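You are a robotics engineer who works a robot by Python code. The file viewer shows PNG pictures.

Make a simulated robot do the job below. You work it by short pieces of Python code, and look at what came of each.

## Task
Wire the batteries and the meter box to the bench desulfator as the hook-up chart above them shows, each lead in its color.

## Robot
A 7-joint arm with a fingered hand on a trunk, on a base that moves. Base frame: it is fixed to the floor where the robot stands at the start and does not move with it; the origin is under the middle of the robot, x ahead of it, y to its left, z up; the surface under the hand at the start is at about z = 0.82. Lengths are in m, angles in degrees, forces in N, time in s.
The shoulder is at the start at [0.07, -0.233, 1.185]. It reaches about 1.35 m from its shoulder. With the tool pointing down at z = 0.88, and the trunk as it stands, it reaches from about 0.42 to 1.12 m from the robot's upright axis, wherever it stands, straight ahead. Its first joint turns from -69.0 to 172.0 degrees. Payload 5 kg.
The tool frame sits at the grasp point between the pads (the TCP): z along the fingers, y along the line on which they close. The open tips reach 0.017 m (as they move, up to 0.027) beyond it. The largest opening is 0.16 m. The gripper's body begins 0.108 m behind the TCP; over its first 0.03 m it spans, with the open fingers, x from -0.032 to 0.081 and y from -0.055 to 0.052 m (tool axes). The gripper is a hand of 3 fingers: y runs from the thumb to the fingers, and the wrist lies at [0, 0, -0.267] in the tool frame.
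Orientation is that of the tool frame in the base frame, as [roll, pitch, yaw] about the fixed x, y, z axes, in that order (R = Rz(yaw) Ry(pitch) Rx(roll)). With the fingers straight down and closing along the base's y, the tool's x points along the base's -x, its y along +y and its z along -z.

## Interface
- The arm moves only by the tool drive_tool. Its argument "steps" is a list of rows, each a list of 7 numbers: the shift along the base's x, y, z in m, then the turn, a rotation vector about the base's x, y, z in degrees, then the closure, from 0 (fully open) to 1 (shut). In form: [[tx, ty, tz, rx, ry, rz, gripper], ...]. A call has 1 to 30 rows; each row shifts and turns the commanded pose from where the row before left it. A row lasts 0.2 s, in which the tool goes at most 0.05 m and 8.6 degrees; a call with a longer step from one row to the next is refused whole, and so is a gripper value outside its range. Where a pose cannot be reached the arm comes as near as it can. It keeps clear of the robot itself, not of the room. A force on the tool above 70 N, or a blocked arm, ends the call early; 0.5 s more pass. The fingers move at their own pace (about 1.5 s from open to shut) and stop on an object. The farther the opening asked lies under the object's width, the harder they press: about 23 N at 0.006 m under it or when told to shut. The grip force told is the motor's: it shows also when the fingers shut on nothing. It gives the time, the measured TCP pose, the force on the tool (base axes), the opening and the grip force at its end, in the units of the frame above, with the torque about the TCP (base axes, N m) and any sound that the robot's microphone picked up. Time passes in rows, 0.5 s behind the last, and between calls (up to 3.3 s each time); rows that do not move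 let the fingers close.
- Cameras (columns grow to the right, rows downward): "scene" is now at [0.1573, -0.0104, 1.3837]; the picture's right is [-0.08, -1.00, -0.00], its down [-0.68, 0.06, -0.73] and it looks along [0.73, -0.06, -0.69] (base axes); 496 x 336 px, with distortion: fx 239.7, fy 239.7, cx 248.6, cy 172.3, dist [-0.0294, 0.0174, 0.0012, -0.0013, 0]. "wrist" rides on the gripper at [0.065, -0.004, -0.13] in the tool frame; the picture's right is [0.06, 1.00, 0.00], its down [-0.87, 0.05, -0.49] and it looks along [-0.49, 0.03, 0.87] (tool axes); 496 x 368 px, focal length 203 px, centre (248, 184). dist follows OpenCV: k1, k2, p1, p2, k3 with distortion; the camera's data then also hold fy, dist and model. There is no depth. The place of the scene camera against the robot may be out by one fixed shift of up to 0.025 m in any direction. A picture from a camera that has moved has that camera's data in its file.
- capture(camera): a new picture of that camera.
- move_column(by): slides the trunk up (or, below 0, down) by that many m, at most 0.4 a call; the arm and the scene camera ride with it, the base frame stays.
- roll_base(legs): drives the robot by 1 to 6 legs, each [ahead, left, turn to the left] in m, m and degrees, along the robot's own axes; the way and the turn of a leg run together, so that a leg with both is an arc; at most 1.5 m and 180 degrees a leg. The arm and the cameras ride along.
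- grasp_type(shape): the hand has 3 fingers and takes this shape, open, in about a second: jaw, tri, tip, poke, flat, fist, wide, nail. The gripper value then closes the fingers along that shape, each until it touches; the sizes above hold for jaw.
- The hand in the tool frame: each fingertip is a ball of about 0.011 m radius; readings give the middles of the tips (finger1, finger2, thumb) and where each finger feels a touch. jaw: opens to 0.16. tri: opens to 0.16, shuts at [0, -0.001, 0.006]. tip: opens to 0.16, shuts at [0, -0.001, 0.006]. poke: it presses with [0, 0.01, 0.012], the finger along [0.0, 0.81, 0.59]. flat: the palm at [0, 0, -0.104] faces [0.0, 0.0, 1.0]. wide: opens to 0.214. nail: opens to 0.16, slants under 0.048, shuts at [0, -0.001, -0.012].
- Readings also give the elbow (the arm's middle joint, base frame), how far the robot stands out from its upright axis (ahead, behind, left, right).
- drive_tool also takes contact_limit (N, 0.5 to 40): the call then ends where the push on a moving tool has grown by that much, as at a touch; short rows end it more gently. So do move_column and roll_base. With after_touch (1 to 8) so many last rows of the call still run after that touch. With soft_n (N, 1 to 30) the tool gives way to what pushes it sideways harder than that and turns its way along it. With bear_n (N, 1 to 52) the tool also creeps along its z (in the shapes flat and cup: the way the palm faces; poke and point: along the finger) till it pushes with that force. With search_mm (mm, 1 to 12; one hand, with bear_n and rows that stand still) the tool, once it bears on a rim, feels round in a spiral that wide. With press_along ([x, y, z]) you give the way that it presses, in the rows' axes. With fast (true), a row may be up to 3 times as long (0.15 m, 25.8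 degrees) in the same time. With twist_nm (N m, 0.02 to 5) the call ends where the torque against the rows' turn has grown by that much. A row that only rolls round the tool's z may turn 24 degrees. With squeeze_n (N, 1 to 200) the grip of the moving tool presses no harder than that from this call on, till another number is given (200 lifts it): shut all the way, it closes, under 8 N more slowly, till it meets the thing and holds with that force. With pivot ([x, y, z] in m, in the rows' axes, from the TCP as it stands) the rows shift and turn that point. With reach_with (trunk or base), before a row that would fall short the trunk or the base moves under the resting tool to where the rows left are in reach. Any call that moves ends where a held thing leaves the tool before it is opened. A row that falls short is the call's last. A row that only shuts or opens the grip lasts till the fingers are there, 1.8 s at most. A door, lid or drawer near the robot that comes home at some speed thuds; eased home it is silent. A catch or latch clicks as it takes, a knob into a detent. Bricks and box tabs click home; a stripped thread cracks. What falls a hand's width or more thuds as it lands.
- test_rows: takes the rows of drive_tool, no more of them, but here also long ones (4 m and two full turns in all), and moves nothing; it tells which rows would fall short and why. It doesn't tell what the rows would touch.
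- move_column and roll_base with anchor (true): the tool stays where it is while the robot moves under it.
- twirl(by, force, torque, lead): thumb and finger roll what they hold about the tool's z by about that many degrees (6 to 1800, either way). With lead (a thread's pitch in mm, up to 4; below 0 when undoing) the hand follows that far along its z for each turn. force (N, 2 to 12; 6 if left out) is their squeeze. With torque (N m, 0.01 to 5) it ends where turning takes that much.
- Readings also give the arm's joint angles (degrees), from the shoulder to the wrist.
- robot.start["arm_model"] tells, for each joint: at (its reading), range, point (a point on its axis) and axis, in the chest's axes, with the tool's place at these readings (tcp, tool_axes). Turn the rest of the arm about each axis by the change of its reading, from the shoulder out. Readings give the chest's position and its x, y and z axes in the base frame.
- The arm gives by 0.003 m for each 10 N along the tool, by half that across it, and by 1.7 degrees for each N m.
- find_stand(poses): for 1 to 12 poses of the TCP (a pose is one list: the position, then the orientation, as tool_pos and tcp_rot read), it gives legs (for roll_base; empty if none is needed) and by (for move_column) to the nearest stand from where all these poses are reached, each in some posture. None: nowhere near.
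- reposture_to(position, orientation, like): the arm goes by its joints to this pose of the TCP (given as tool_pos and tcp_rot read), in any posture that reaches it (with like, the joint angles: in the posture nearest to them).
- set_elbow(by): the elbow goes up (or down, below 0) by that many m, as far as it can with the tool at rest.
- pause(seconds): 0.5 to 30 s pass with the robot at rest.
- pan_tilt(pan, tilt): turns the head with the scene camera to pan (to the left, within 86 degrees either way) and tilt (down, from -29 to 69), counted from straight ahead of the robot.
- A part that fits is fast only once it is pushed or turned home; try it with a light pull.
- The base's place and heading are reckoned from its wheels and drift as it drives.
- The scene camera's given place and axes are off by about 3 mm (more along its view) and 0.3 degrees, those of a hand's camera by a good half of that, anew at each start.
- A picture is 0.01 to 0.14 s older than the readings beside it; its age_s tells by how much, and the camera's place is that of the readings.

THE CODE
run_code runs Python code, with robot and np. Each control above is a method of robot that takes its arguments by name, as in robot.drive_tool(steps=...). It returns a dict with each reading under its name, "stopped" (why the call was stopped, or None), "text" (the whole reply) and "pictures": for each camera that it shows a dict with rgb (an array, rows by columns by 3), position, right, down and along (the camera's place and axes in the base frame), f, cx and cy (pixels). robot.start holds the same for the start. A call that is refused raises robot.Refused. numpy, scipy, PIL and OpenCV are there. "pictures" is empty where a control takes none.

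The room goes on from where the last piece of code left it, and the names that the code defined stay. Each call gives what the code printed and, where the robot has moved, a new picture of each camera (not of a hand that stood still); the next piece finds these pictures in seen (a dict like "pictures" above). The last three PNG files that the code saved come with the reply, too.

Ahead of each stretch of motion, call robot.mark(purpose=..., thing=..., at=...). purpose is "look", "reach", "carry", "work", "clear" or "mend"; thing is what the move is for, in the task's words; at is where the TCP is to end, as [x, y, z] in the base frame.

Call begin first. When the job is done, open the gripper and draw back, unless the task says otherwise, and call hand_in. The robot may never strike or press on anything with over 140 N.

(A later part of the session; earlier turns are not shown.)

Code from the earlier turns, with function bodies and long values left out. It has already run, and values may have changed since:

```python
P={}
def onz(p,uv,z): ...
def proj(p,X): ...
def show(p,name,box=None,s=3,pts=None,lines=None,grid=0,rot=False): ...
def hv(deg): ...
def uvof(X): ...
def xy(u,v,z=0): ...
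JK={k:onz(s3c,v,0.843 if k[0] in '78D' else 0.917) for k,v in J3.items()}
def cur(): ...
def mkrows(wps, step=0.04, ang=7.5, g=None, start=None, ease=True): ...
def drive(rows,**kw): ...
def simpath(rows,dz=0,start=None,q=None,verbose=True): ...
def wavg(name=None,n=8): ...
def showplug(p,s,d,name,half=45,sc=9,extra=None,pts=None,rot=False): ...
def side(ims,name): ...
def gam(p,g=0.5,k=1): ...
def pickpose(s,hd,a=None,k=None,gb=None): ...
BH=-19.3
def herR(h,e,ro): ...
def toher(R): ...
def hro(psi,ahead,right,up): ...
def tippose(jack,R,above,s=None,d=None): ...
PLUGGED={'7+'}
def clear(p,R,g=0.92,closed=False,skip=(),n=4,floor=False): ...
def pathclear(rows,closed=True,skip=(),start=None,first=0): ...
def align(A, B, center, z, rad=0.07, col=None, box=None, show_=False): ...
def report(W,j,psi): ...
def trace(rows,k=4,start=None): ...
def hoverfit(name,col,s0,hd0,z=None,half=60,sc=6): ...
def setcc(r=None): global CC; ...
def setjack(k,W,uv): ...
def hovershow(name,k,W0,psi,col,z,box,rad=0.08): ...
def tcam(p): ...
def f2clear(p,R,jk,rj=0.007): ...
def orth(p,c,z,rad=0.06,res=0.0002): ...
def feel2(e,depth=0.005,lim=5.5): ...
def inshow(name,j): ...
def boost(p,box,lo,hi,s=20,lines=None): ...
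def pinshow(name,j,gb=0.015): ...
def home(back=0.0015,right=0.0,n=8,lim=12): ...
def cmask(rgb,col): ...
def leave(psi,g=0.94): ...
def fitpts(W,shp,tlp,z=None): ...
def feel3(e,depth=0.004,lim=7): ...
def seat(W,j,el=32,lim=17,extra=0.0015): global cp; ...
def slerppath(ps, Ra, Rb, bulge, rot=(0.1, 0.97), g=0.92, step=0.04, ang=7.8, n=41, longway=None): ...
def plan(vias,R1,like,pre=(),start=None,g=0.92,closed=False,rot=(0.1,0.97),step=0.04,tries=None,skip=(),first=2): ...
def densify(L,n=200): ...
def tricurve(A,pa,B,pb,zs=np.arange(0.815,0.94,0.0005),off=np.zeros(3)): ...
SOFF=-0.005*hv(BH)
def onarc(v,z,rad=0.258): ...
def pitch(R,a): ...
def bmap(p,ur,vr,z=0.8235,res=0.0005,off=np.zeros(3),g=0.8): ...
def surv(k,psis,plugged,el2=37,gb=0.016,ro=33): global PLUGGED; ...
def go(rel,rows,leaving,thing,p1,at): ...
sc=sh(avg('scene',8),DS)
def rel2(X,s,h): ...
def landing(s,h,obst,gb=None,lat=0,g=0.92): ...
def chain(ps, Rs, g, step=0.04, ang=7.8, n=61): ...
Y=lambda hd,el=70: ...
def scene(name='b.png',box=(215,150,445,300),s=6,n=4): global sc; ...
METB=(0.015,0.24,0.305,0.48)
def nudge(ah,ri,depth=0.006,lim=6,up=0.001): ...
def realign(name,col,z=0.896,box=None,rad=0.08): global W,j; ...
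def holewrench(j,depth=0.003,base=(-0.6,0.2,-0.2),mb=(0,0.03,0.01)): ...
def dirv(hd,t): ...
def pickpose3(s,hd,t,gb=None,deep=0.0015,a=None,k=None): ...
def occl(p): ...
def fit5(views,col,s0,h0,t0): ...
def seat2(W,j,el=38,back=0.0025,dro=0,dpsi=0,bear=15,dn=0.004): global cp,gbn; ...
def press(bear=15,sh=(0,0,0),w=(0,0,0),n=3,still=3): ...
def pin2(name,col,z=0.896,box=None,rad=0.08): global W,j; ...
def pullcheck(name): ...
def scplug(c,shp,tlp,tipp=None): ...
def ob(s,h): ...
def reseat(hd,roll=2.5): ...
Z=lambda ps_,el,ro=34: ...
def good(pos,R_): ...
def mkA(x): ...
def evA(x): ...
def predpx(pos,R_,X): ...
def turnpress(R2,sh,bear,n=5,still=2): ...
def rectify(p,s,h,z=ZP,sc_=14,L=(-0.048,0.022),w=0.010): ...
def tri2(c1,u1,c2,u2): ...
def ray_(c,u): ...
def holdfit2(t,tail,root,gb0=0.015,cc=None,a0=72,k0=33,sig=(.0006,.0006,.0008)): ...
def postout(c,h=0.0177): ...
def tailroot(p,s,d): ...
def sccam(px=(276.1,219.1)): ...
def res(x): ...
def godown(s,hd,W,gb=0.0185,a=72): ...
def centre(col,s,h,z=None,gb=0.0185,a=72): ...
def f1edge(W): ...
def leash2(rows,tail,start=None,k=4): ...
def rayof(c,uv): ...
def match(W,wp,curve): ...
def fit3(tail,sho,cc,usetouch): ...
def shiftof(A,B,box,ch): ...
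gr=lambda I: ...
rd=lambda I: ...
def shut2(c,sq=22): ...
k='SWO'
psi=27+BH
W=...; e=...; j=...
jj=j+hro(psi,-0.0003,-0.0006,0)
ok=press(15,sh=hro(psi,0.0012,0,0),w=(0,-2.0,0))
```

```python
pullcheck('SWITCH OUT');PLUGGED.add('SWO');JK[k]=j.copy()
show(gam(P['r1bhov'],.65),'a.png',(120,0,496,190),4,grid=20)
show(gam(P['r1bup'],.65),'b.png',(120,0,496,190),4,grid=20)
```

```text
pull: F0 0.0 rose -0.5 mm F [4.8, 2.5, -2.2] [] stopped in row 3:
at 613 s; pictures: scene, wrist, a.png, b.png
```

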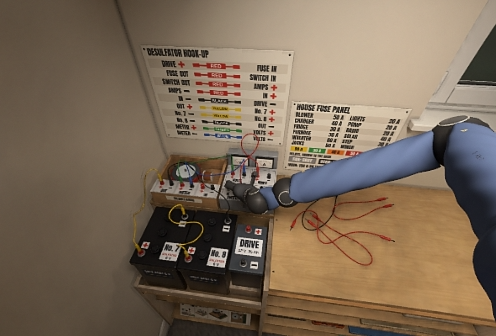

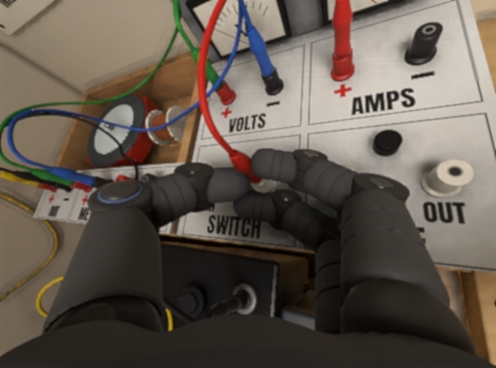

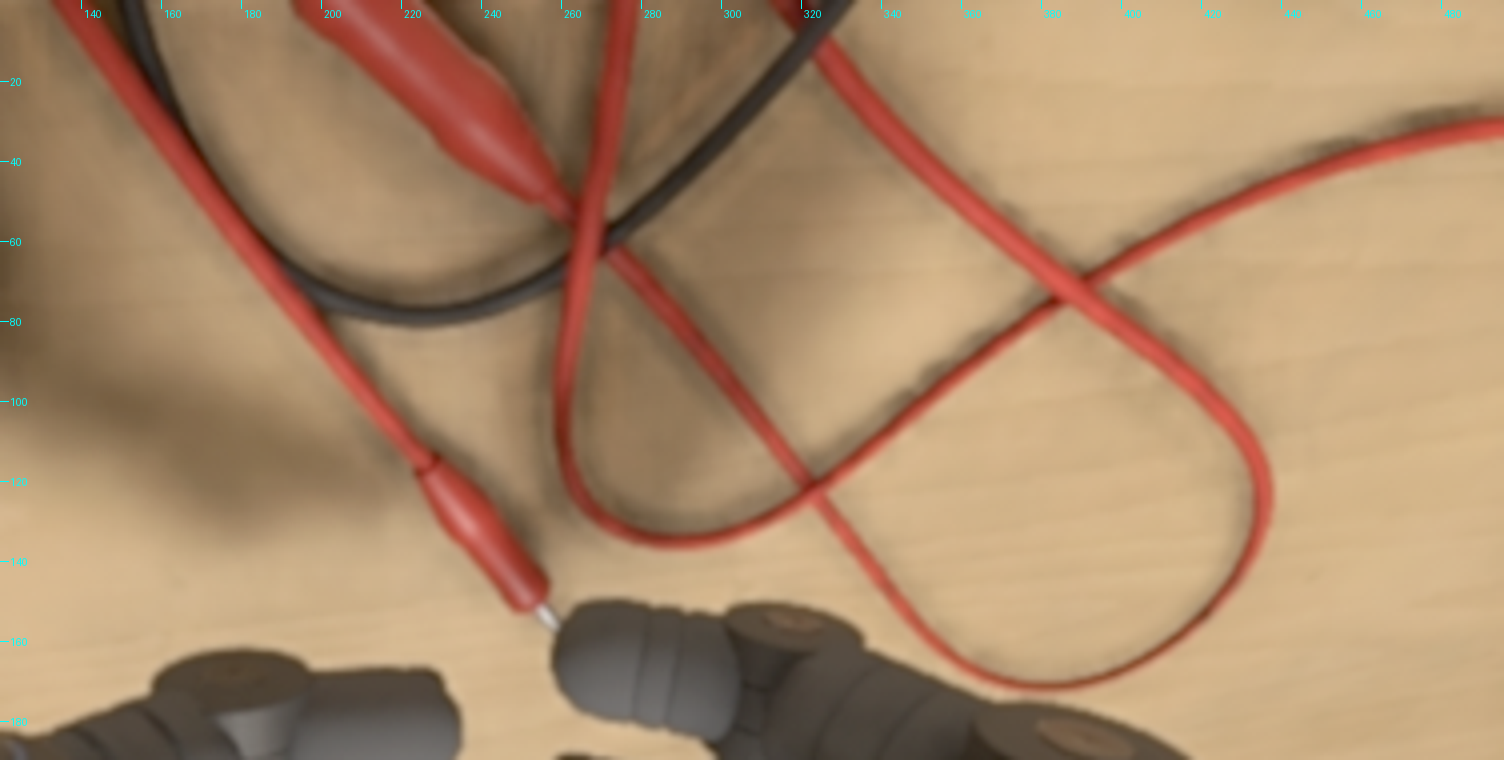

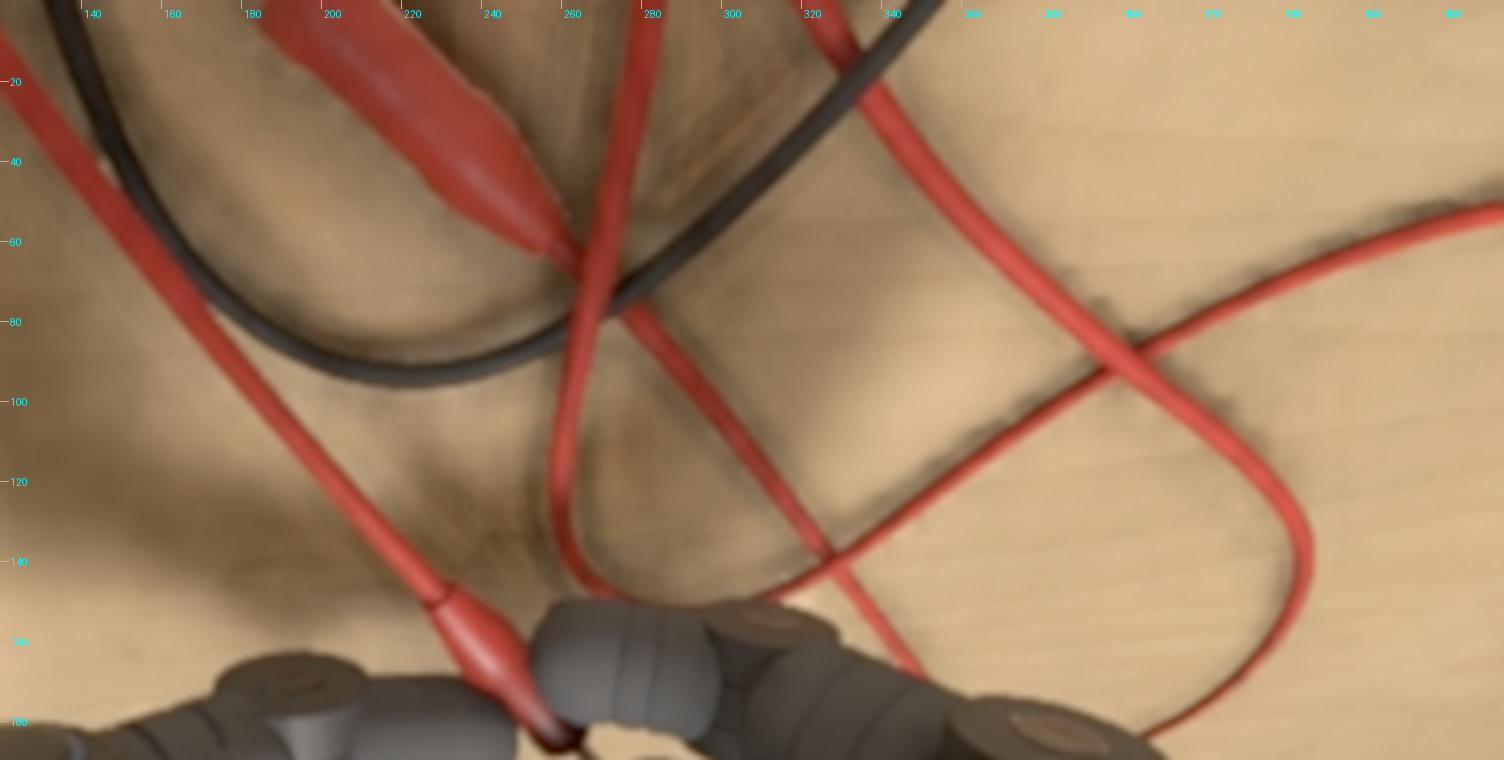

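```python
scene('b.png',(270,180,360,270),11,10)
sa,ha=scplug(sc,(291,227),(296,218.5),(289.8,230.3))
pp,Rp=pickpose(sa,ha,a=70);ph=pp+[0,0,0.04];print(clear(pp,Rp))
p,R=cur();p1=p+hro(toher(R)[0],-0.016,0,0.024)
rel=[[0,0,0,0,0,0,0.955]]+mkrows([(p1,R,0.955)],step=0.012,ease=False)
vias=[p1+hro(toher(R)[0],-0.035,0.0,0.04),xy(0.02,0.25,1.0),ph+[0,0,0.06],ph]
rows=plan(vias,Rp,[85,40,-122,105,-55,10,-50],pre=rel,start=(p1,R))
trace(rows,3,(p1,R))
```

```text
noise 0.7056386176896959
[-0.064  0.251  0.826] hd 157 len 49
[('boxes', (0.0283, 'thp')), ('FUO', (0.0599, 'thp')), ('fuse', (0.0941, 'thp')), ('FUI', (0.111, 'thp'))]
bulge [0 0 0] rows 15 q [  81.   49. -113.   94.  -62.   12.  -58.] err 0.000 margin 18 clear 29
19 every row is in reach
fingertips at the last pose, as now bent (base frame): [[0.881, 0.13, 0.87], [0.886, 0.16, 0.881], [0.899, 0.149, 0.872]]
   2 [0.11 0.28 0.99] head 36 el 43 roll 45
   5 [0.02 0.25 1.  ] head 53 el 59 roll 71
   8 [-0.03  0.25  0.97] head 79 el 71 roll 110
   11 [-0.06  0.26  0.92] head 129 el 75 roll 175
   14 [-0.06  0.26  0.86] head 157 el 70 roll -144
at 613 s; pictures: scene, wrist, b.png
```

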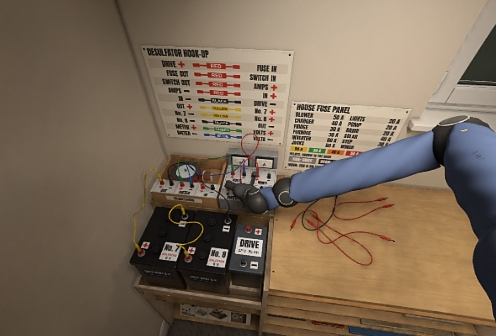

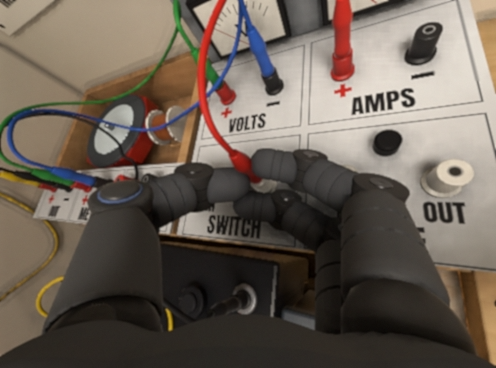

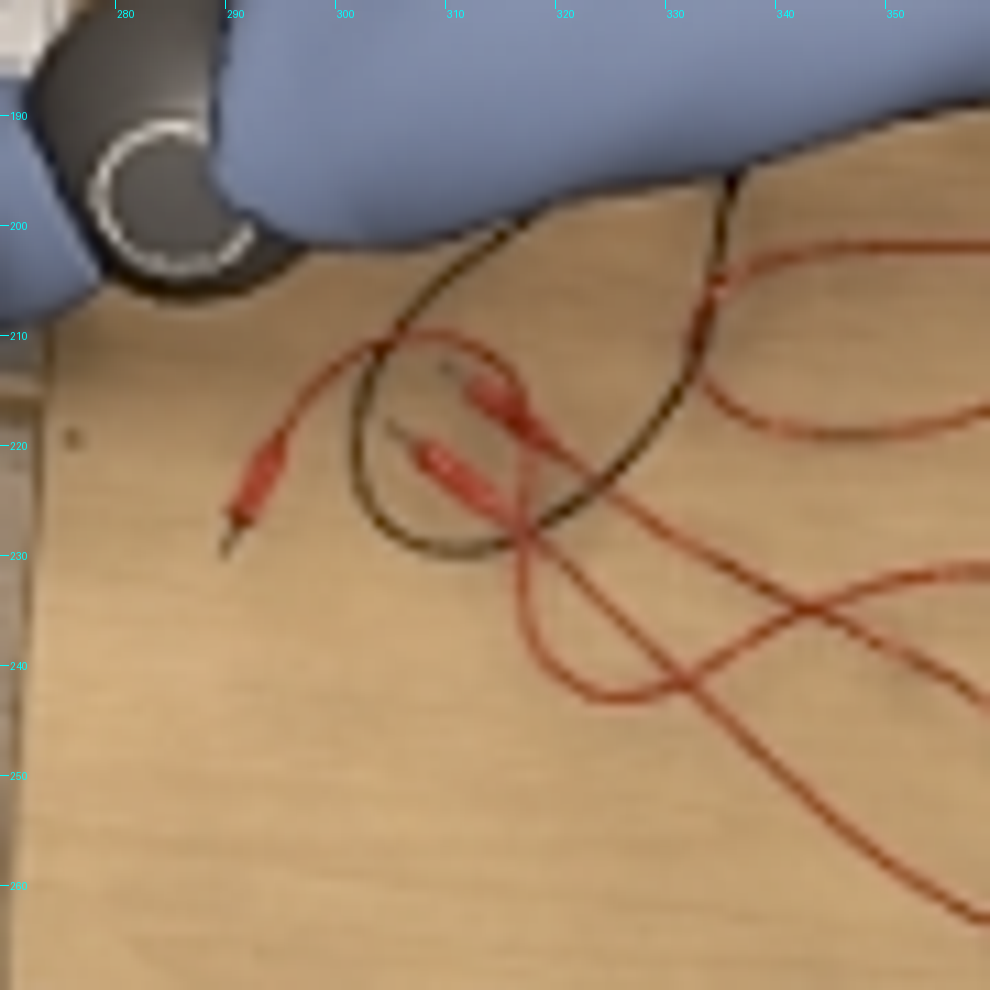

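```python
r=go(rel,rows,"red plug in SWITCH OUT","next red lead's plug (for AMPS−)",p1,ph)
sc_pre=sc
W,s,h=hoverfit('r4hov','red',sa,ha)
```

```text
pos [1.0296, 0.3295, 0.9457] rot [-143.2, -41.1, -41.3] F [0.1, -0.1, 0.4] M [0.02, 0.01, 0.0] open 0.0078 gf 0.0 q [72.1, 44.7, -112.6, 115.1, -2.6, -61.8, -131.8] STOP: None
    fingertips: [[0.0145, 0.014, -0.0125], [-0.0152, 0.0145, -0.0116], [0.0007, -0.016, -0.0125]]
    joints allow a turn about the tool's z of: [330.0, -70.0]
pos [0.8877, 0.1471, 0.8639] rot [167.6, 16.2, -79.5] F [-0.3, -0.2, 0.0] M [0.04, 0.01, 0.04] open 0.0127 gf 0.1 q [77.5, 49.6, -106.2, 93.8, -66.7, 10.1, -59.0] STOP: None
    fingertips: [[0.0152, 0.0169, -0.012], [-0.0158, 0.0165, -0.0121], [0.0003, -0.0188, -0.0128]]
    joints allow a turn about the tool's z of: [230.0, -120.0]
fit [0.8756 0.1488 0.8255] [-0.067  0.247  0.826] hd 137.8 (bench 157.1) e 0.113
at 619 s; pictures: scene, wrist, a.png
```

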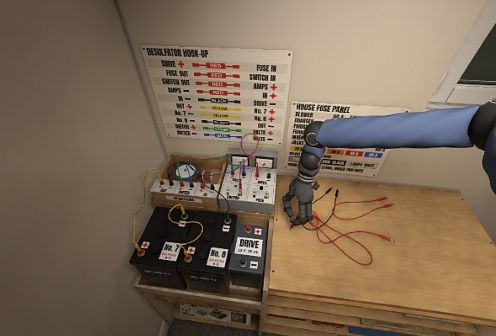

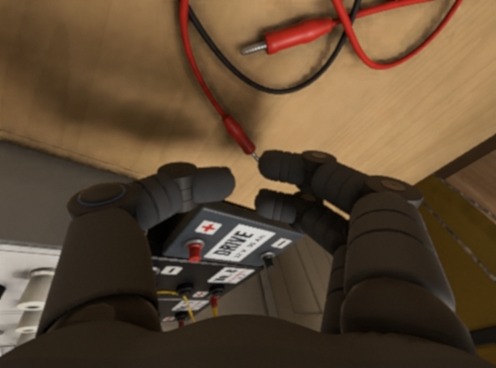

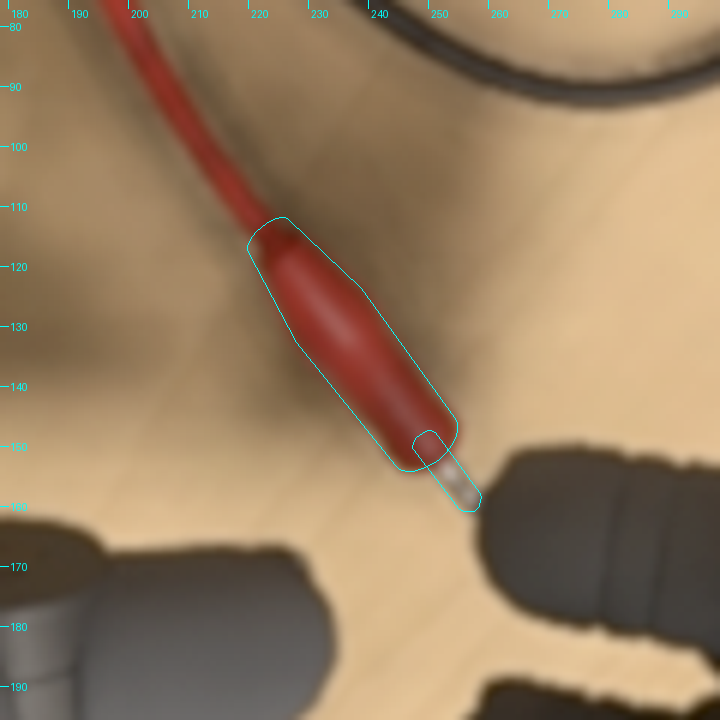

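```python
pp,Rp=pickpose(s,h,a=70,gb=.018)
robot.mark(purpose="reach", thing="next red lead's plug (for AMPS−)", at=list(map(float,pp)))
r=godown(s,h,W,gb=.018,a=70)
W,s,h,c=centre('red',s,h,gb=.018,a=70)
showplug(gam(W,.7),s,hv(h),'a.png',55,6)
```

```text
pos [0.8833, 0.1513, 0.8243] rot [167.9, 16.1, -79.8] F [0.7, 0.1, 3.1] M [0.01, -0.07, 0.0] open 0.0134 gf 0.1 q [75.0, 48.7, -107.2, 92.1, -63.6, 8.7, -59.6] STOP: stopped in row 10: the force on the tool changed by as much as was asked; the commanded pose now lies on the row's line, as far along as the tool got
    fingertips: [[0.0152, 0.0169, -0.012], [-0.0158, 0.0165, -0.0121], [-0.0001, -0.018, -0.0134]]
    touch: [-, -, [0.0066, -0.02, -0.0011]]
    joints allow a turn about the tool's z of: [240.0, -120.0]
    stopped in row 10: the force on the tool changed by as much as was asked; the commanded pose now lies on the row's line, as far along as the tool got
    f1 z 0.8348 
    f2 z 0.8434 
    th z 0.8333 ('touch rel', array([-0.0001, -0.003 , -0.0138]), 'z 0.8195')
off target [-0.0012  0.0046  0.0011]
plug moved [-0.   1.9  0. ] -0.5 e 0.129 correction along -2.3 left 0.4 z -0.7
at 622 s; pictures: scene, wrist, a.png
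```

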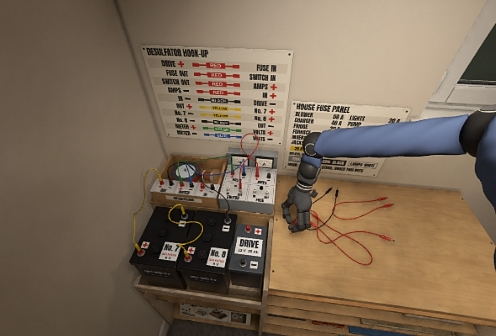

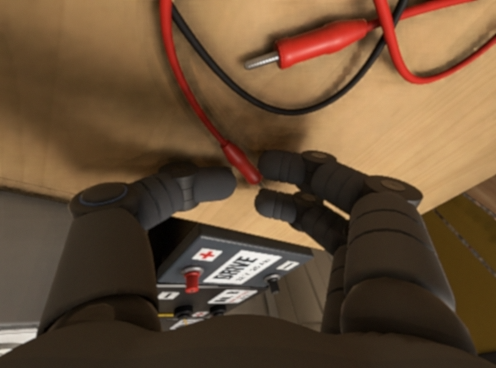

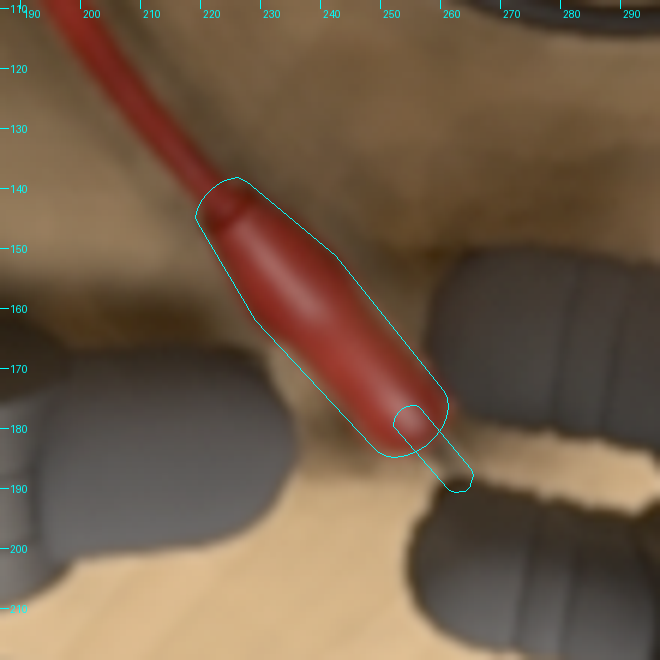

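```python
r=shut2(c)
W=wavg('r4shut');print('f1edge',f1edge(W))
show(gam(W,.6),'a.png',(210,125,290,210),7,grid=5)
```

```text
pos [0.8849, 0.1464, 0.822] rot [167.8, 16.1, -79.9] F [-0.2, -0.7, 7.2] M [-0.14, 0.0, -0.01] open 0.0007 gf 22.3 q [74.9, 48.5, -107.3, 91.5, -63.7, 8.9, -59.9] STOP: None
    mean force: [-0.96, -1.02, 5.97]
    fingertips: [[0.0148, 0.0136, -0.0131], [-0.0157, 0.0035, -0.0161], [0.0002, -0.0088, -0.0153]]
    touch: [[0.0139, 0.006, -0.0066], -, [0.0055, -0.0016, -0.0094]]
    joints allow a turn about the tool's z of: [240.0, -120.0]
    f1 z 0.8330 ('touch rel', array([ 0.0054,  0.0041, -0.0074]), 'z 0.8256')
    f2 z 0.8422 
    th z 0.8345 ('touch rel', array([-0.0075, -0.0053, -0.0055]), 'z 0.8290')
GAP 0.0224
f1edge 253.52602408935525
at 624 s; pictures: scene, wrist, a.png
```

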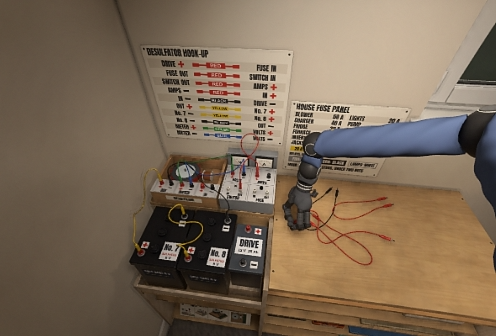

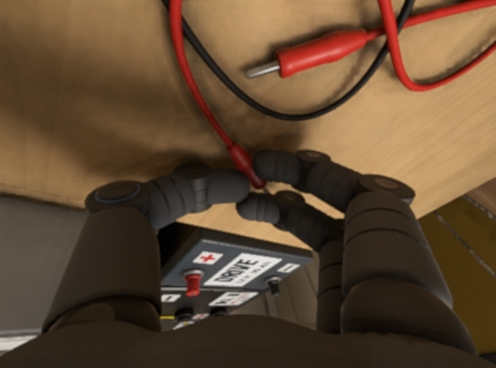

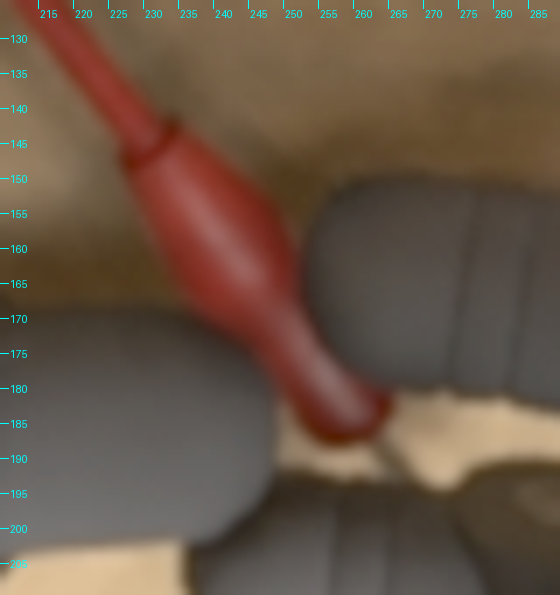

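```python
k='A-';psi=34+BH
p,R=cur();p1=p+[0,0,0.02]
lift=[[0,0,0.004,0,0,0,1.0],[0,0,0.008,0,0,0,1.0],[0,0,0.008,0,0,0,1.0]]
ps=[p1,xy(-0.05,0.23,0.93),xy(0.03,0.14,1.06),xy(0.07,0.10,1.16),xy(0.06,0.10,1.22)]
Rs=[R,Z(-28,106,36),Z(-48,96,35),Z(-60,88),Z(-60,84)]
up=chain(ps,Rs,1.0,step=0.03)
q,w=simpath(lift+up,verbose=False);print(len(up),np.round(q),w,pathclear(lift+up,True));t_=robot.test_rows(steps=lift+up)['text'];print(t_)
if 'every row is in reach' in t_:
    robot.mark(purpose="carry", thing="red lead's plug to AMPS−, drawing the lead out of the pile", at=list(map(float,ps[-1])))
    r=drive(lift+up)
    scene('b.png',(235,140,405,300),6,6)
```

```text
16 [ 127.   29. -123.  134.  -66.   14.   31.] (np.float64(5.832406532193896e-16), np.float64(10.114173704805864)) (3, ('boxes', (0.0336, 'thp')))
every row is in reach
fingertips at the last pose, as now bent (base frame): [[0.76, 0.312, 1.231], [0.781, 0.336, 1.232], [0.787, 0.317, 1.233]]
pos [0.7789, 0.3176, 1.2187] rot [-176.5, -5.0, -113.8] F [-0.2, 0.0, 0.5] M [0.0, 0.03, 0.02] open 0.0 gf 9.7 q [123.6, 30.9, -117.8, 134.6, -70.2, 13.5, 32.0] STOP: None
    fingertips: [[0.0146, 0.0125, -0.0121], [-0.0152, 0.0037, -0.0144], [0.0005, -0.0098, -0.0137]]
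    touch: [[0.0109, 0.0058, -0.0073], -, [0.0052, -0.0029, -0.0081]]
    joints allow a turn about the tool's z of: [140.0, -200.0]
noise 0.7983836491662278
at 629 s; pictures: scene, wrist, b.png
```

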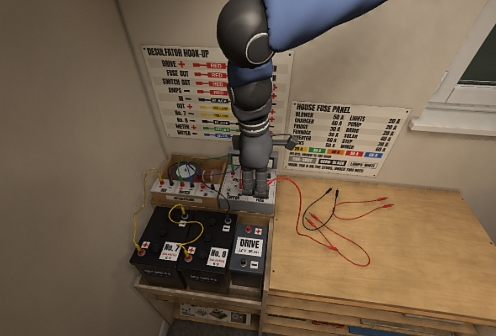

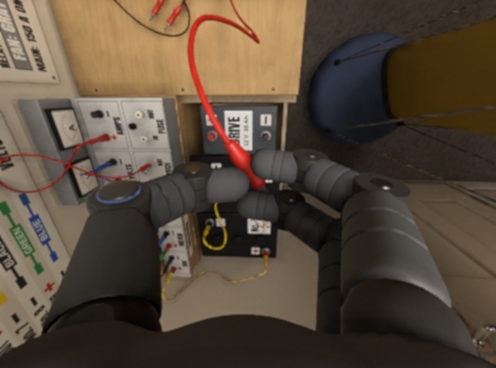

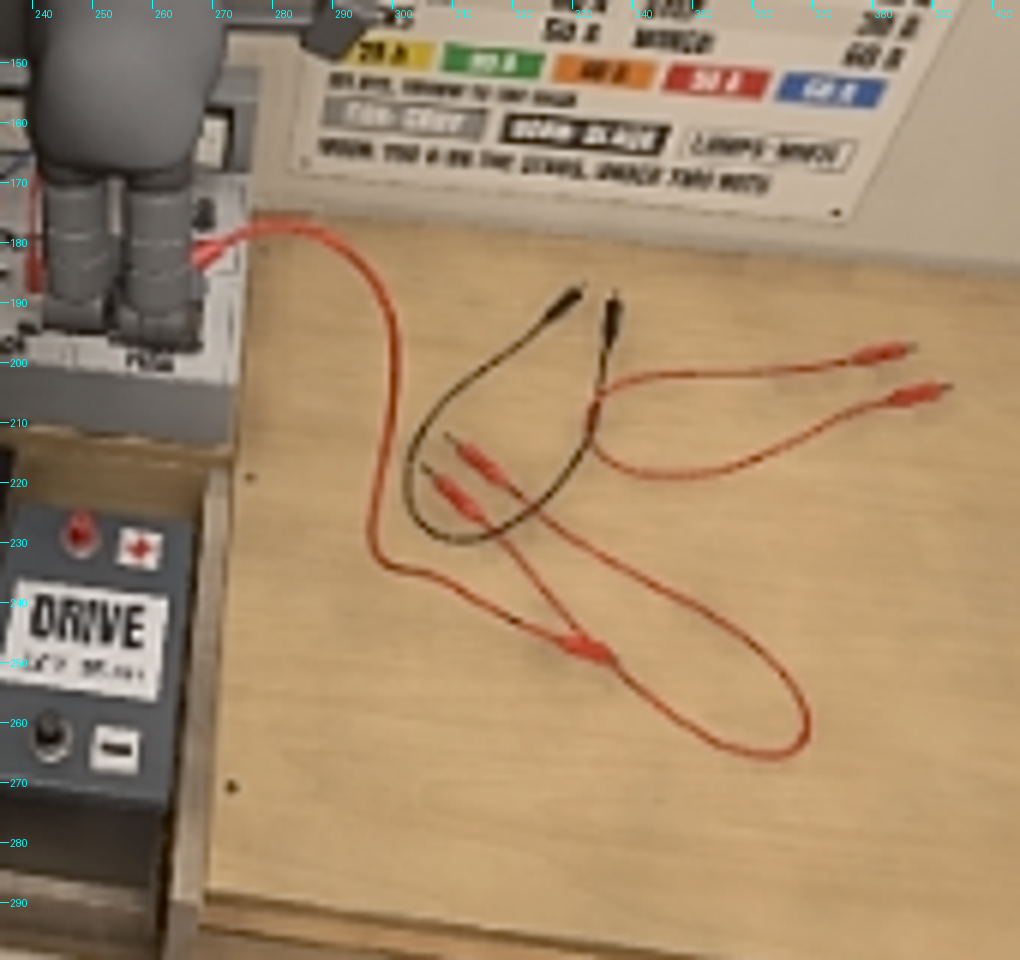

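```python
names=['r1look','r1blook','r1bhovS','r1bs2']
ims=[]
for n in names:
    uv=proj(P[n],JK['A-']);print(n,uv);ims.append(show(gam(P[n],.55),None,(int(uv[0])-16,int(uv[1])-16,int(uv[0])+16,int(uv[1])+16),11,grid=5))
side(ims,'a.png');W=wavg('r4top');print(f1edge(W));show(gam(W,.6),'b.png',(218,130,284,206),8,grid=5)
```

```text
r1look [303.2198 125.1387]
r1blook [402.2    152.2574]
r1bhovS [436.2433  82.7376]
r1bs2 [429.4361  29.0862]
250.98493011930378
at 629 s; pictures: a.png, b.png
```

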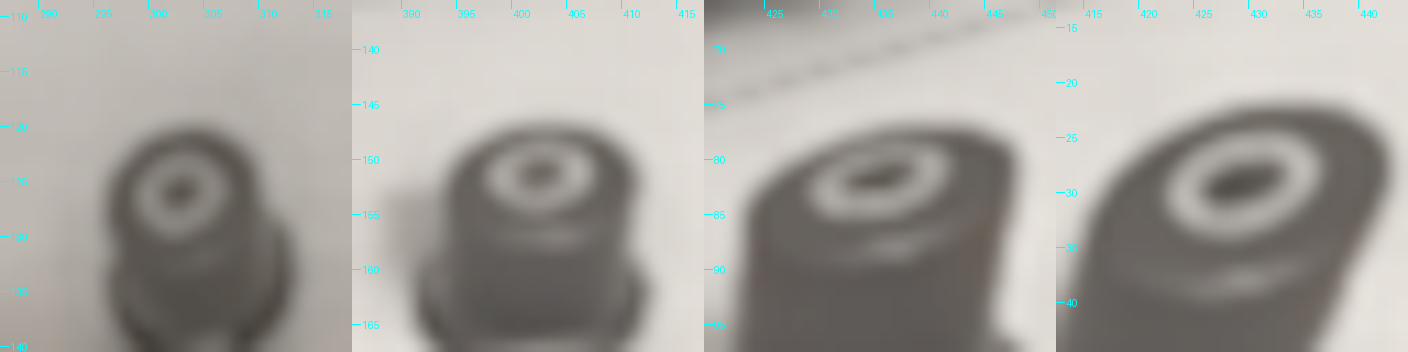

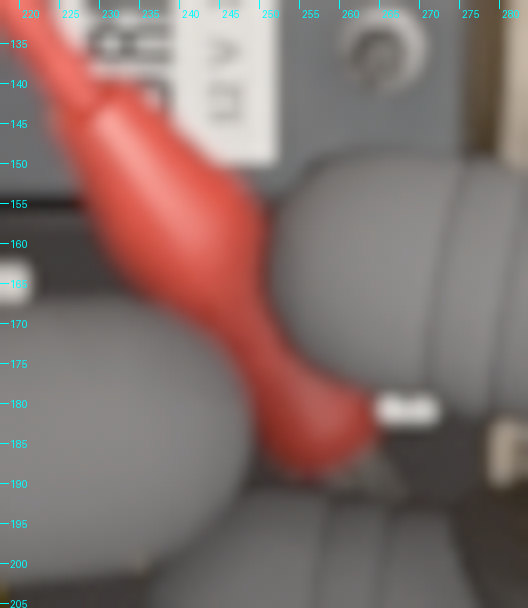

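```python
W0=P['r1look'];setjack(k,W0,(302.8,126.0))
print(setcc());HS,HD=holdfit2(tcam(W),np.array([228.0,142.3]),np.array([260.8,187.5]),gb0=.016)
a_=np.degrees(np.arccos(HD[2]));kk=np.degrees(np.arctan2(HD[1],-HD[0]))
for ps_ in (30,34,38,42):
  for el in (13,15,17):
    Ri=herR(ps_+BH,el,kk);ph=tippose(JK[k],Ri,-0.004);print(ps_,el,clear(ph,Ri,closed=True,skip=(k,)))
```

```text
A- moved mm [-0.7  0.6  0. ]
[ 0.008   0.0011 -0.0071]
hold [ 0.0084  0.0015 -0.0068 77.8695 33.7285  0.0153] res [ 0.6  0.7  0.3 -0.2 -0.1  0.1 -0.2  0.2] tip [-0.0171  0.0185 -0.0003]
30 13 [('boxes', (0.0003, 'f2m')), ('A+plug', (0.0183, 'thm')), ('meters', (0.0207, 'f1m')), ('A+', (0.0285, 'f2n'))]
30 15 [('boxes', (0.0018, 'f2m')), ('A+plug', (0.0168, 'thm')), ('meters', (0.0199, 'f1d')), ('A+', (0.0282, 'f2n'))]
30 17 [('boxes', (0.0033, 'f2m')), ('A+plug', (0.0153, 'thm')), ('meters', (0.0189, 'f1d')), ('A+', (0.0279, 'f2n'))]
34 13 [('boxes', (0.0009, 'f2m')), ('meters', (0.0182, 'f1m')), ('A+plug', (0.0207, 'thm')), ('A+', (0.0294, 'f2n'))]
34 15 [('boxes', (0.0024, 'f2m')), ('meters', (0.0176, 'f1m')), ('A+plug', (0.0192, 'thm')), ('A+', (0.0291, 'f2n'))]
34 17 [('boxes', (0.0038, 'f2m')), ('meters', (0.0169, 'f1m')), ('A+plug', (0.0177, 'thm')), ('A+', (0.0287, 'f2n'))]
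38 13 [('boxes', (0.0013, 'f2m')), ('meters', (0.0158, 'f1m')), ('A+plug', (0.0232, 'thm')), ('A+', (0.0303, 'f2n'))]
38 15 [('boxes', (0.0025, 'f2m')), ('meters', (0.0152, 'f1m')), ('A+plug', (0.0216, 'thm')), ('A+', (0.03, 'f2n'))]
38 17 [('boxes', (0.0038, 'f2m')), ('meters', (0.0146, 'f1m')), ('A+plug', (0.0201, 'thm')), ('A+', (0.0296, 'f2n'))]
42 13 [('boxes', (0.0013, 'f2m')), ('meters', (0.0134, 'f1m')), ('A+plug', (0.0256, 'thm')), ('A+', (0.0313, 'f2n'))]
42 15 [('boxes', (0.0025, 'f2m')), ('meters', (0.0128, 'f1m')), ('A+plug', (0.0241, 'thm')), ('A+', (0.0309, 'f2n'))]
42 17 [('boxes', (0.0038, 'f2m')), ('meters', (0.0122, 'f1m')), ('A+plug', (0.0225, 'thm')), ('A+', (0.0305, 'f2n'))]
at 629 s; pictures: none, as the robot has not moved
```

```python
Ri=herR(psi,15,kk);ph=tippose(JK[k],Ri,0.012)
p,R=cur()
ps2=[p,xy(0.145,0.11,1.22),xy(0.12,0.21,1.16),xy(0.055,0.33,1.06),xy(0.035,0.41,1.0),ph+[0,0,0.016],ph]
Rs2=[R,Z(-58,80),Z(-38,68),Z(-5,48),Z(22,30),herR(psi,17.5,kk),Ri]
dn=chain(ps2,Rs2,1.0,step=0.03,ang=7)
q2,w=simpath(dn,verbose=False);print(len(dn),np.round(q2),w,pathclear(dn,True,(k,)));t_=robot.test_rows(steps=dn)['text'];print(t_)
if 'every row is in reach' in t_ and w[0]<1e-3:
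    robot.mark(purpose="carry", thing="red lead's plug to AMPS−", at=list(map(float,ph)))
    r=drive(dn)
    W,j,e=hovershow('r4hovA',k,W0,psi,'red',0.896,METB,0.11)
    scene('b.png',(215,120,375,290),5,6)
```

```text
22 [  67.   52. -121.  100.   43.  -32. -163.] (np.float64(4.2368589218016914e-15), np.float64(9.181503521645993)) (21, ('meters', (0.0176, 'f1m')))
every row is in reach
fingertips at the last pose, as now bent (base frame): [[1.106, 0.175, 0.957], [1.092, 0.196, 0.938], [1.097, 0.2, 0.957]]
pos [1.1098, 0.1928, 0.9482] rot [-115.8, -53.8, -53.6] F [-0.2, -0.4, -0.2] M [0.0, -0.02, 0.01] open 0.0 gf 21.7 q [78.0, 46.6, -138.9, 100.5, 50.2, -36.1, -157.3] STOP: None
    fingertips: [[0.0146, 0.0109, -0.0115], [-0.0151, 0.0025, -0.0148], [0.0001, -0.0088, -0.0142]]
    touch: [[0.0111, 0.0053, -0.0074], -, [0.0033, -0.0021, -0.0074]]
    joints allow a turn about the tool's z of: [350.0, -20.0]
align mm [1.69 0.49 0.  ] ncc 0.98 n 122
tip->jack ahead 1.9 right -2.4 down 10.9 mm pin lean ahead -2.7 right 0.3 deg
noise 0.6632536008068214
at 635 s; pictures: scene, wrist, a.png, b.png
```

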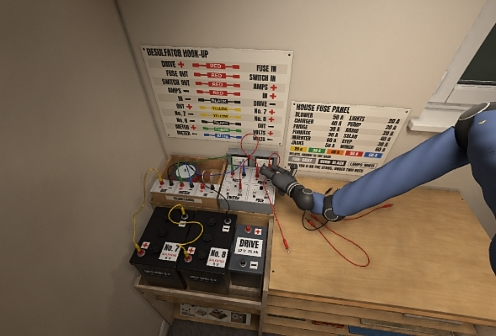

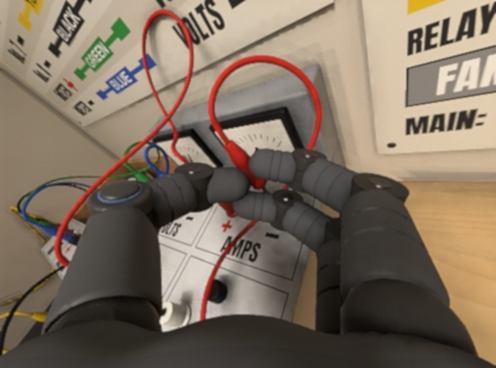

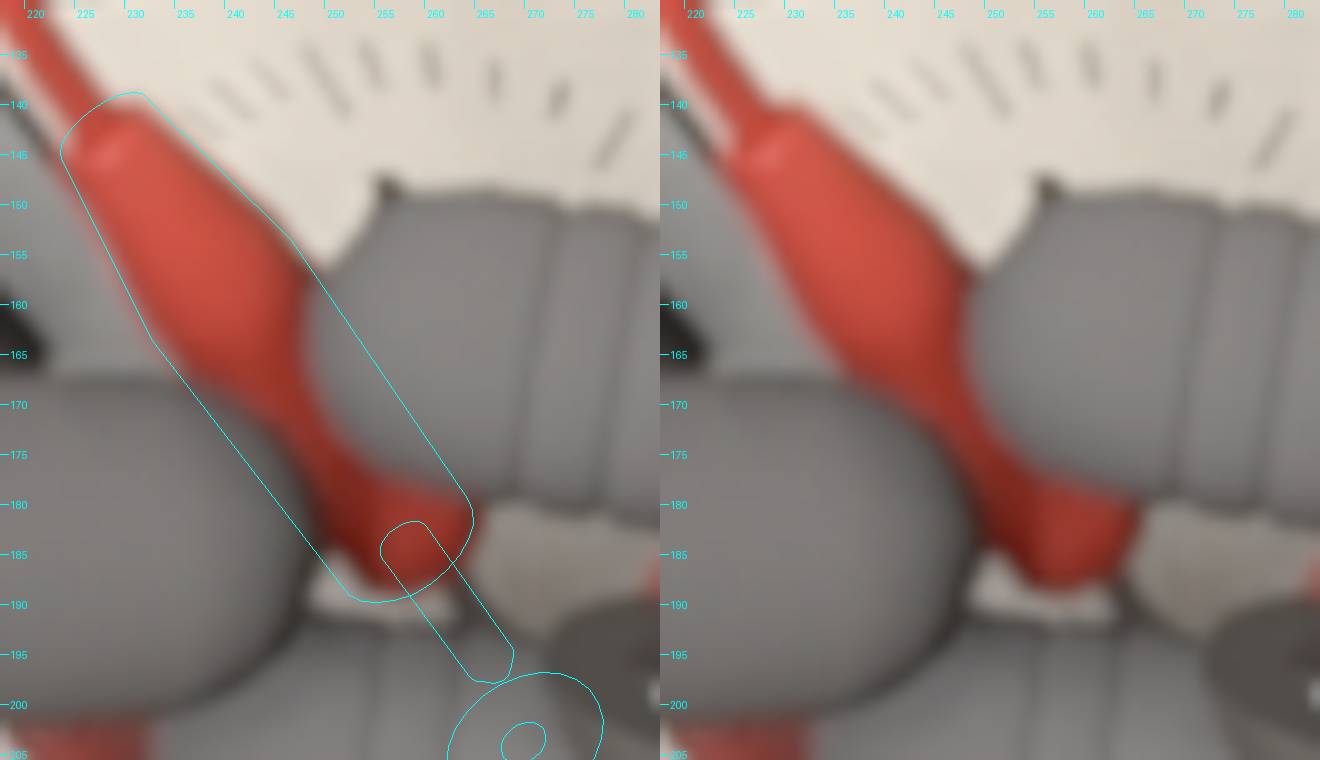

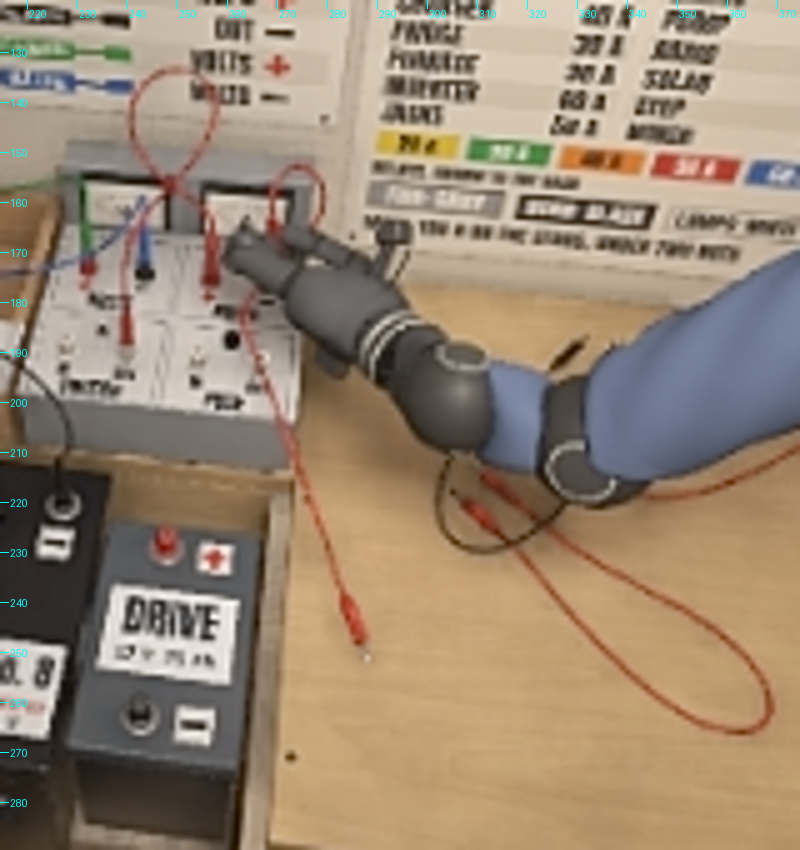

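```python
side([show(gam(W,.55),None,(185,45,335,325),3,grid=20),show(gam(sc,.7),None,(250,145,290,205),14,grid=5)],'a.png')
c1=[(268.5,166),(269,158),(271,154),(274.5,152.7),(278,155),(279.3,160),(278,165),(275,169),(270,173),(265,178),(262.7,182),(264,188),(268,198),(272,208)]
match(W,[(260,59),(300,72),(317,105),(314,138),(286,187),(250,226),(235,243),(215,268),(205,300)],c1)
print(np.round(uvof(j),3))
```

```text
(260, 59) [([0.017, 0.481, 1.008], [277.0, 154.0]), ([0.013, 0.474, 1.011], [278.0, 155.0])]
(300, 72) [([0.011, 0.508, 0.984], [278.0, 155.0])]
(317, 105) [([0.046, 0.608, 0.897], [271.0, 155.0]), ([0.005, 0.503, 0.962], [279.0, 159.0])]
(314, 138) [([0.052, 0.582, 0.867], [269.0, 163.0]), ([0.007, 0.487, 0.948], [278.0, 164.0])]
(286, 187) [([0.032, 0.465, 0.921], [272.0, 171.0])]
(250, 226) [([0.06, 0.433, 0.907], [265.0, 178.0])]
(235, 243) [([0.064, 0.415, 0.912], [264.0, 180.0])]
(215, 268) [([0.066, 0.392, 0.919], [263.0, 183.0])]
(205, 300) [([0.061, 0.372, 0.92], [264.0, 186.0])]
[0.045 0.453 0.914]
at 635 s; pictures: a.png
```

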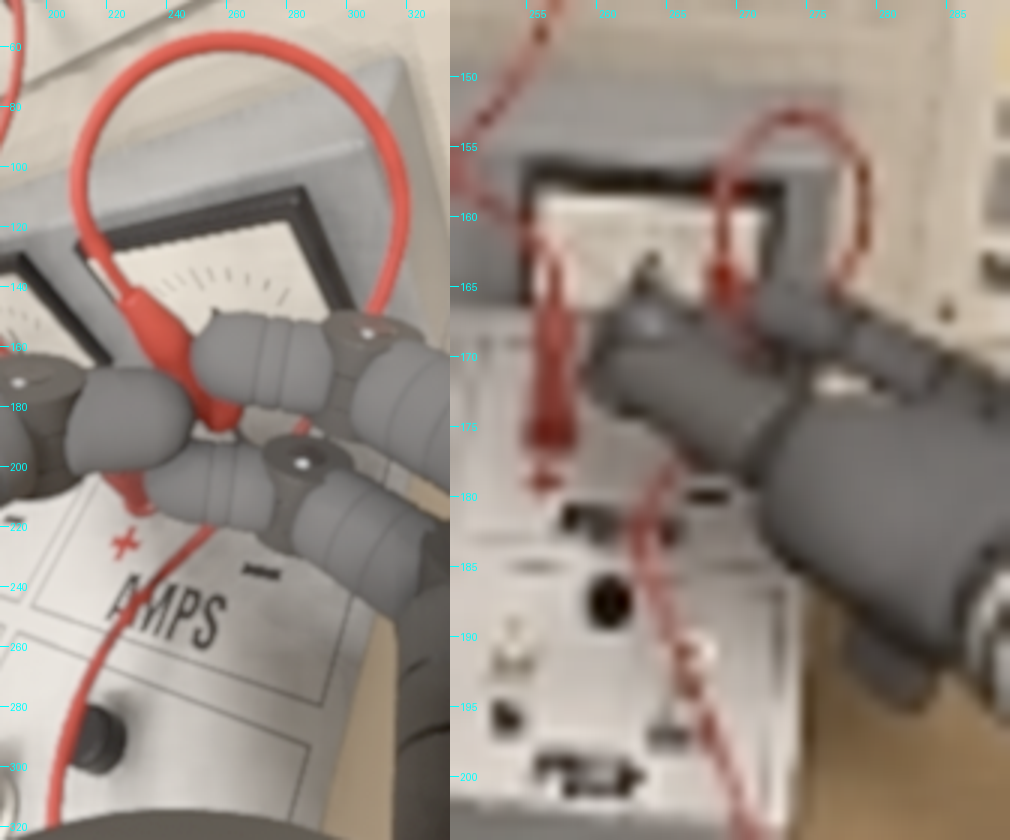

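```python
print(setcc());HS,HD=holdfit2(tcam(W),np.array([227.5,142.8]),np.array([261.8,187.2]),gb0=.016)
refs={'r1blook':(402.6,151.3),'r1bs2':(429.5,29.3),'r1bhovS':(435.4,81.8),'r1look':(302.8,126.0)}
js=[]
for n,uv in refs.items():
    X=onz(P[n],uv,JK[k][2]);dx=align(P[n],W,X,0.896,0.11,'red',METB);js.append(X+dx);print(n,np.round(uvof(X+dx),4));report(W,X+dx,psi)
```

```text
[ 0.0076  0.0012 -0.0069]
hold [ 0.0081  0.0018 -0.0065 78.513  35.4603  0.0152] res [ 0.9  1.1  0.5 -0.2 -0.2  0.2 -0.3  0.3] tip [-0.0168  0.0196 -0.0003]
align mm [0.78 0.68 0.01] ncc 0.72 n 1444
r1blook [0.0445 0.454  0.9137]
tip->jack ahead 2.5 right -2.1 down 10.6 mm pin lean ahead -3.3 right 2.0 deg
align mm [ 1.7  -0.88 -0.01] ncc 0.79 n 10776
r1bs2 [0.0437 0.454  0.9137]
tip->jack ahead 2.1 right -1.4 down 10.6 mm pin lean ahead -3.3 right 2.0 deg
align mm [ 0.95 -0.76 -0.01] ncc 0.79 n 7184
r1bhovS [0.0438 0.4549 0.9137]
tip->jack ahead 2.9 right -1.0 down 10.6 mm pin lean ahead -3.3 right 2.0 deg
align mm [1.69 0.49 0.  ] ncc 0.98 n 122
r1look [0.0454 0.4528 0.9137]
tip->jack ahead 2.0 right -3.5 down 10.6 mm pin lean ahead -3.3 right 2.0 deg
at 635 s; pictures: none, as the robot has not moved
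```

```python
W0=P['r1bs2'];JK[k]=onz(W0,refs['r1bs2'],JK[k][2])
e=hro(psi,0.0019,-0.0014,-0.0106)
robot.mark(purpose="work", thing="press the red plug into AMPS−", at=list(map(float,cur()[0]+e-[0,0,0.012])))
r=feel3(e,0.005,6)
realign('r4f1','red',box=METB,rad=0.11)
holewrench(j,base=(-0.2,-0.4,-0.2),mb=(0,-0.02,0.01))
```

```text
pos [1.1109, 0.1952, 0.9421] rot [-116.0, -53.8, -53.6] F [-1.1, -1.0, 1.3] M [-0.01, 0.03, 0.02] open 0.0 gf 22.3 q [73.8, 48.6, -131.9, 100.2, 47.1, -34.3, -159.8] STOP: stopped in row 5: the force on the tool changed by as much as was asked; the commanded pose now lies on the row's line, as far along as the tool got
    fingertips: [[0.0146, 0.0109, -0.0115], [-0.0147, 0.0021, -0.0145], [0.0001, -0.0088, -0.0142]]
    touch: [[0.0115, 0.0052, -0.0084], -, [0.0033, -0.0024, -0.0075]]
    joints allow a turn about the tool's z of: [360.0, -20.0]
    stopped in row 5: the force on the tool changed by as much as was asked; the commanded pose now lies on the row's line, as far along as the tool got
align mm [1.16 0.07 0.  ] ncc 0.79 n 10371
tip->jack ahead -0.5 right 0.1 down 4.7 mm pin lean ahead -3.5 right 2.0 deg
(np.float64(4.5), 'f2m')
F [-0.9 -0.6  1.5] M at hole [0.022 0.016 0.016]
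at 637 s; pictures: scene, wrist, a.png
```

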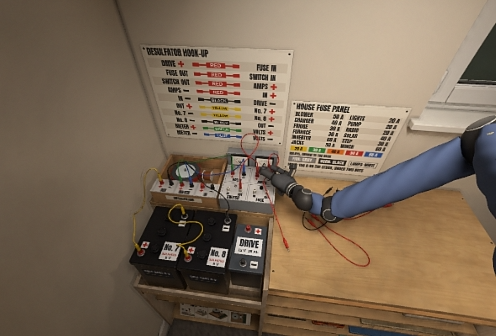

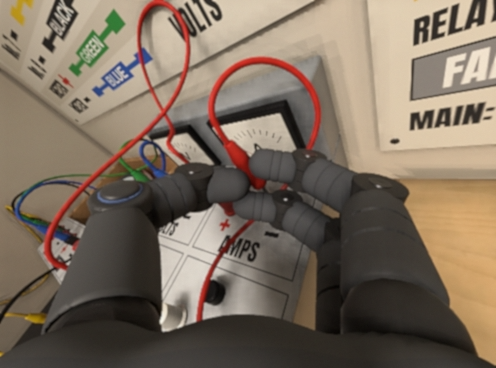

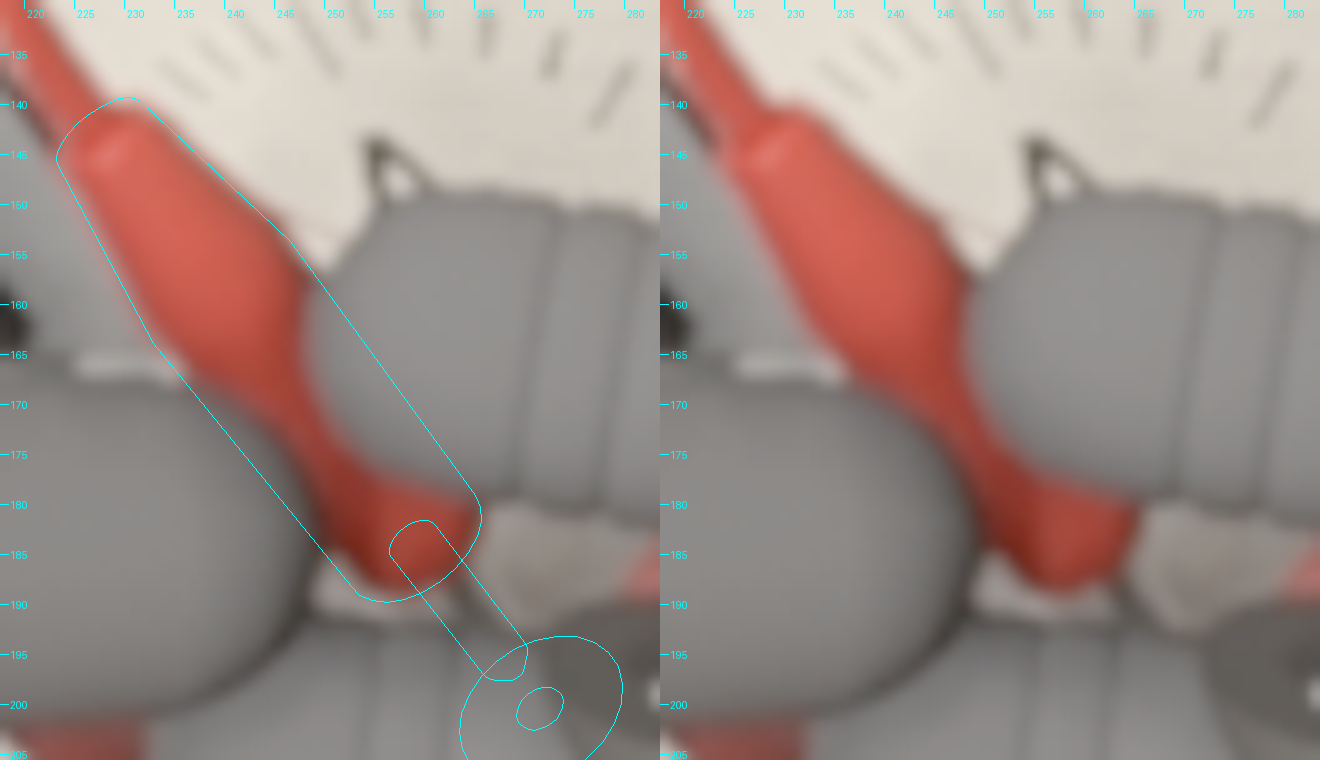

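```python
scene('b.png',(250,145,290,205),16,16)
for n_,X in (('FUO',JK['FUO']),('FUI',JK['FUI']),('A+',JK['A+']),('A-',j),('fuse',xy(0.072,0.378,0.915))):print(n_,np.round(proj(sc,X-SOFF),1))
show(gam(W,.5),'a.png',(215,150,325,280),9,grid=5)
```

```text
noise 0.7287919271988115
FUO [267.1 191. ]
FUI [254.6 189.7]
A+ [257.2 173.1]
A- [268.9 173.9]
fuse [261.2 185.6]
at 637 s; pictures: b.png, a.png
```

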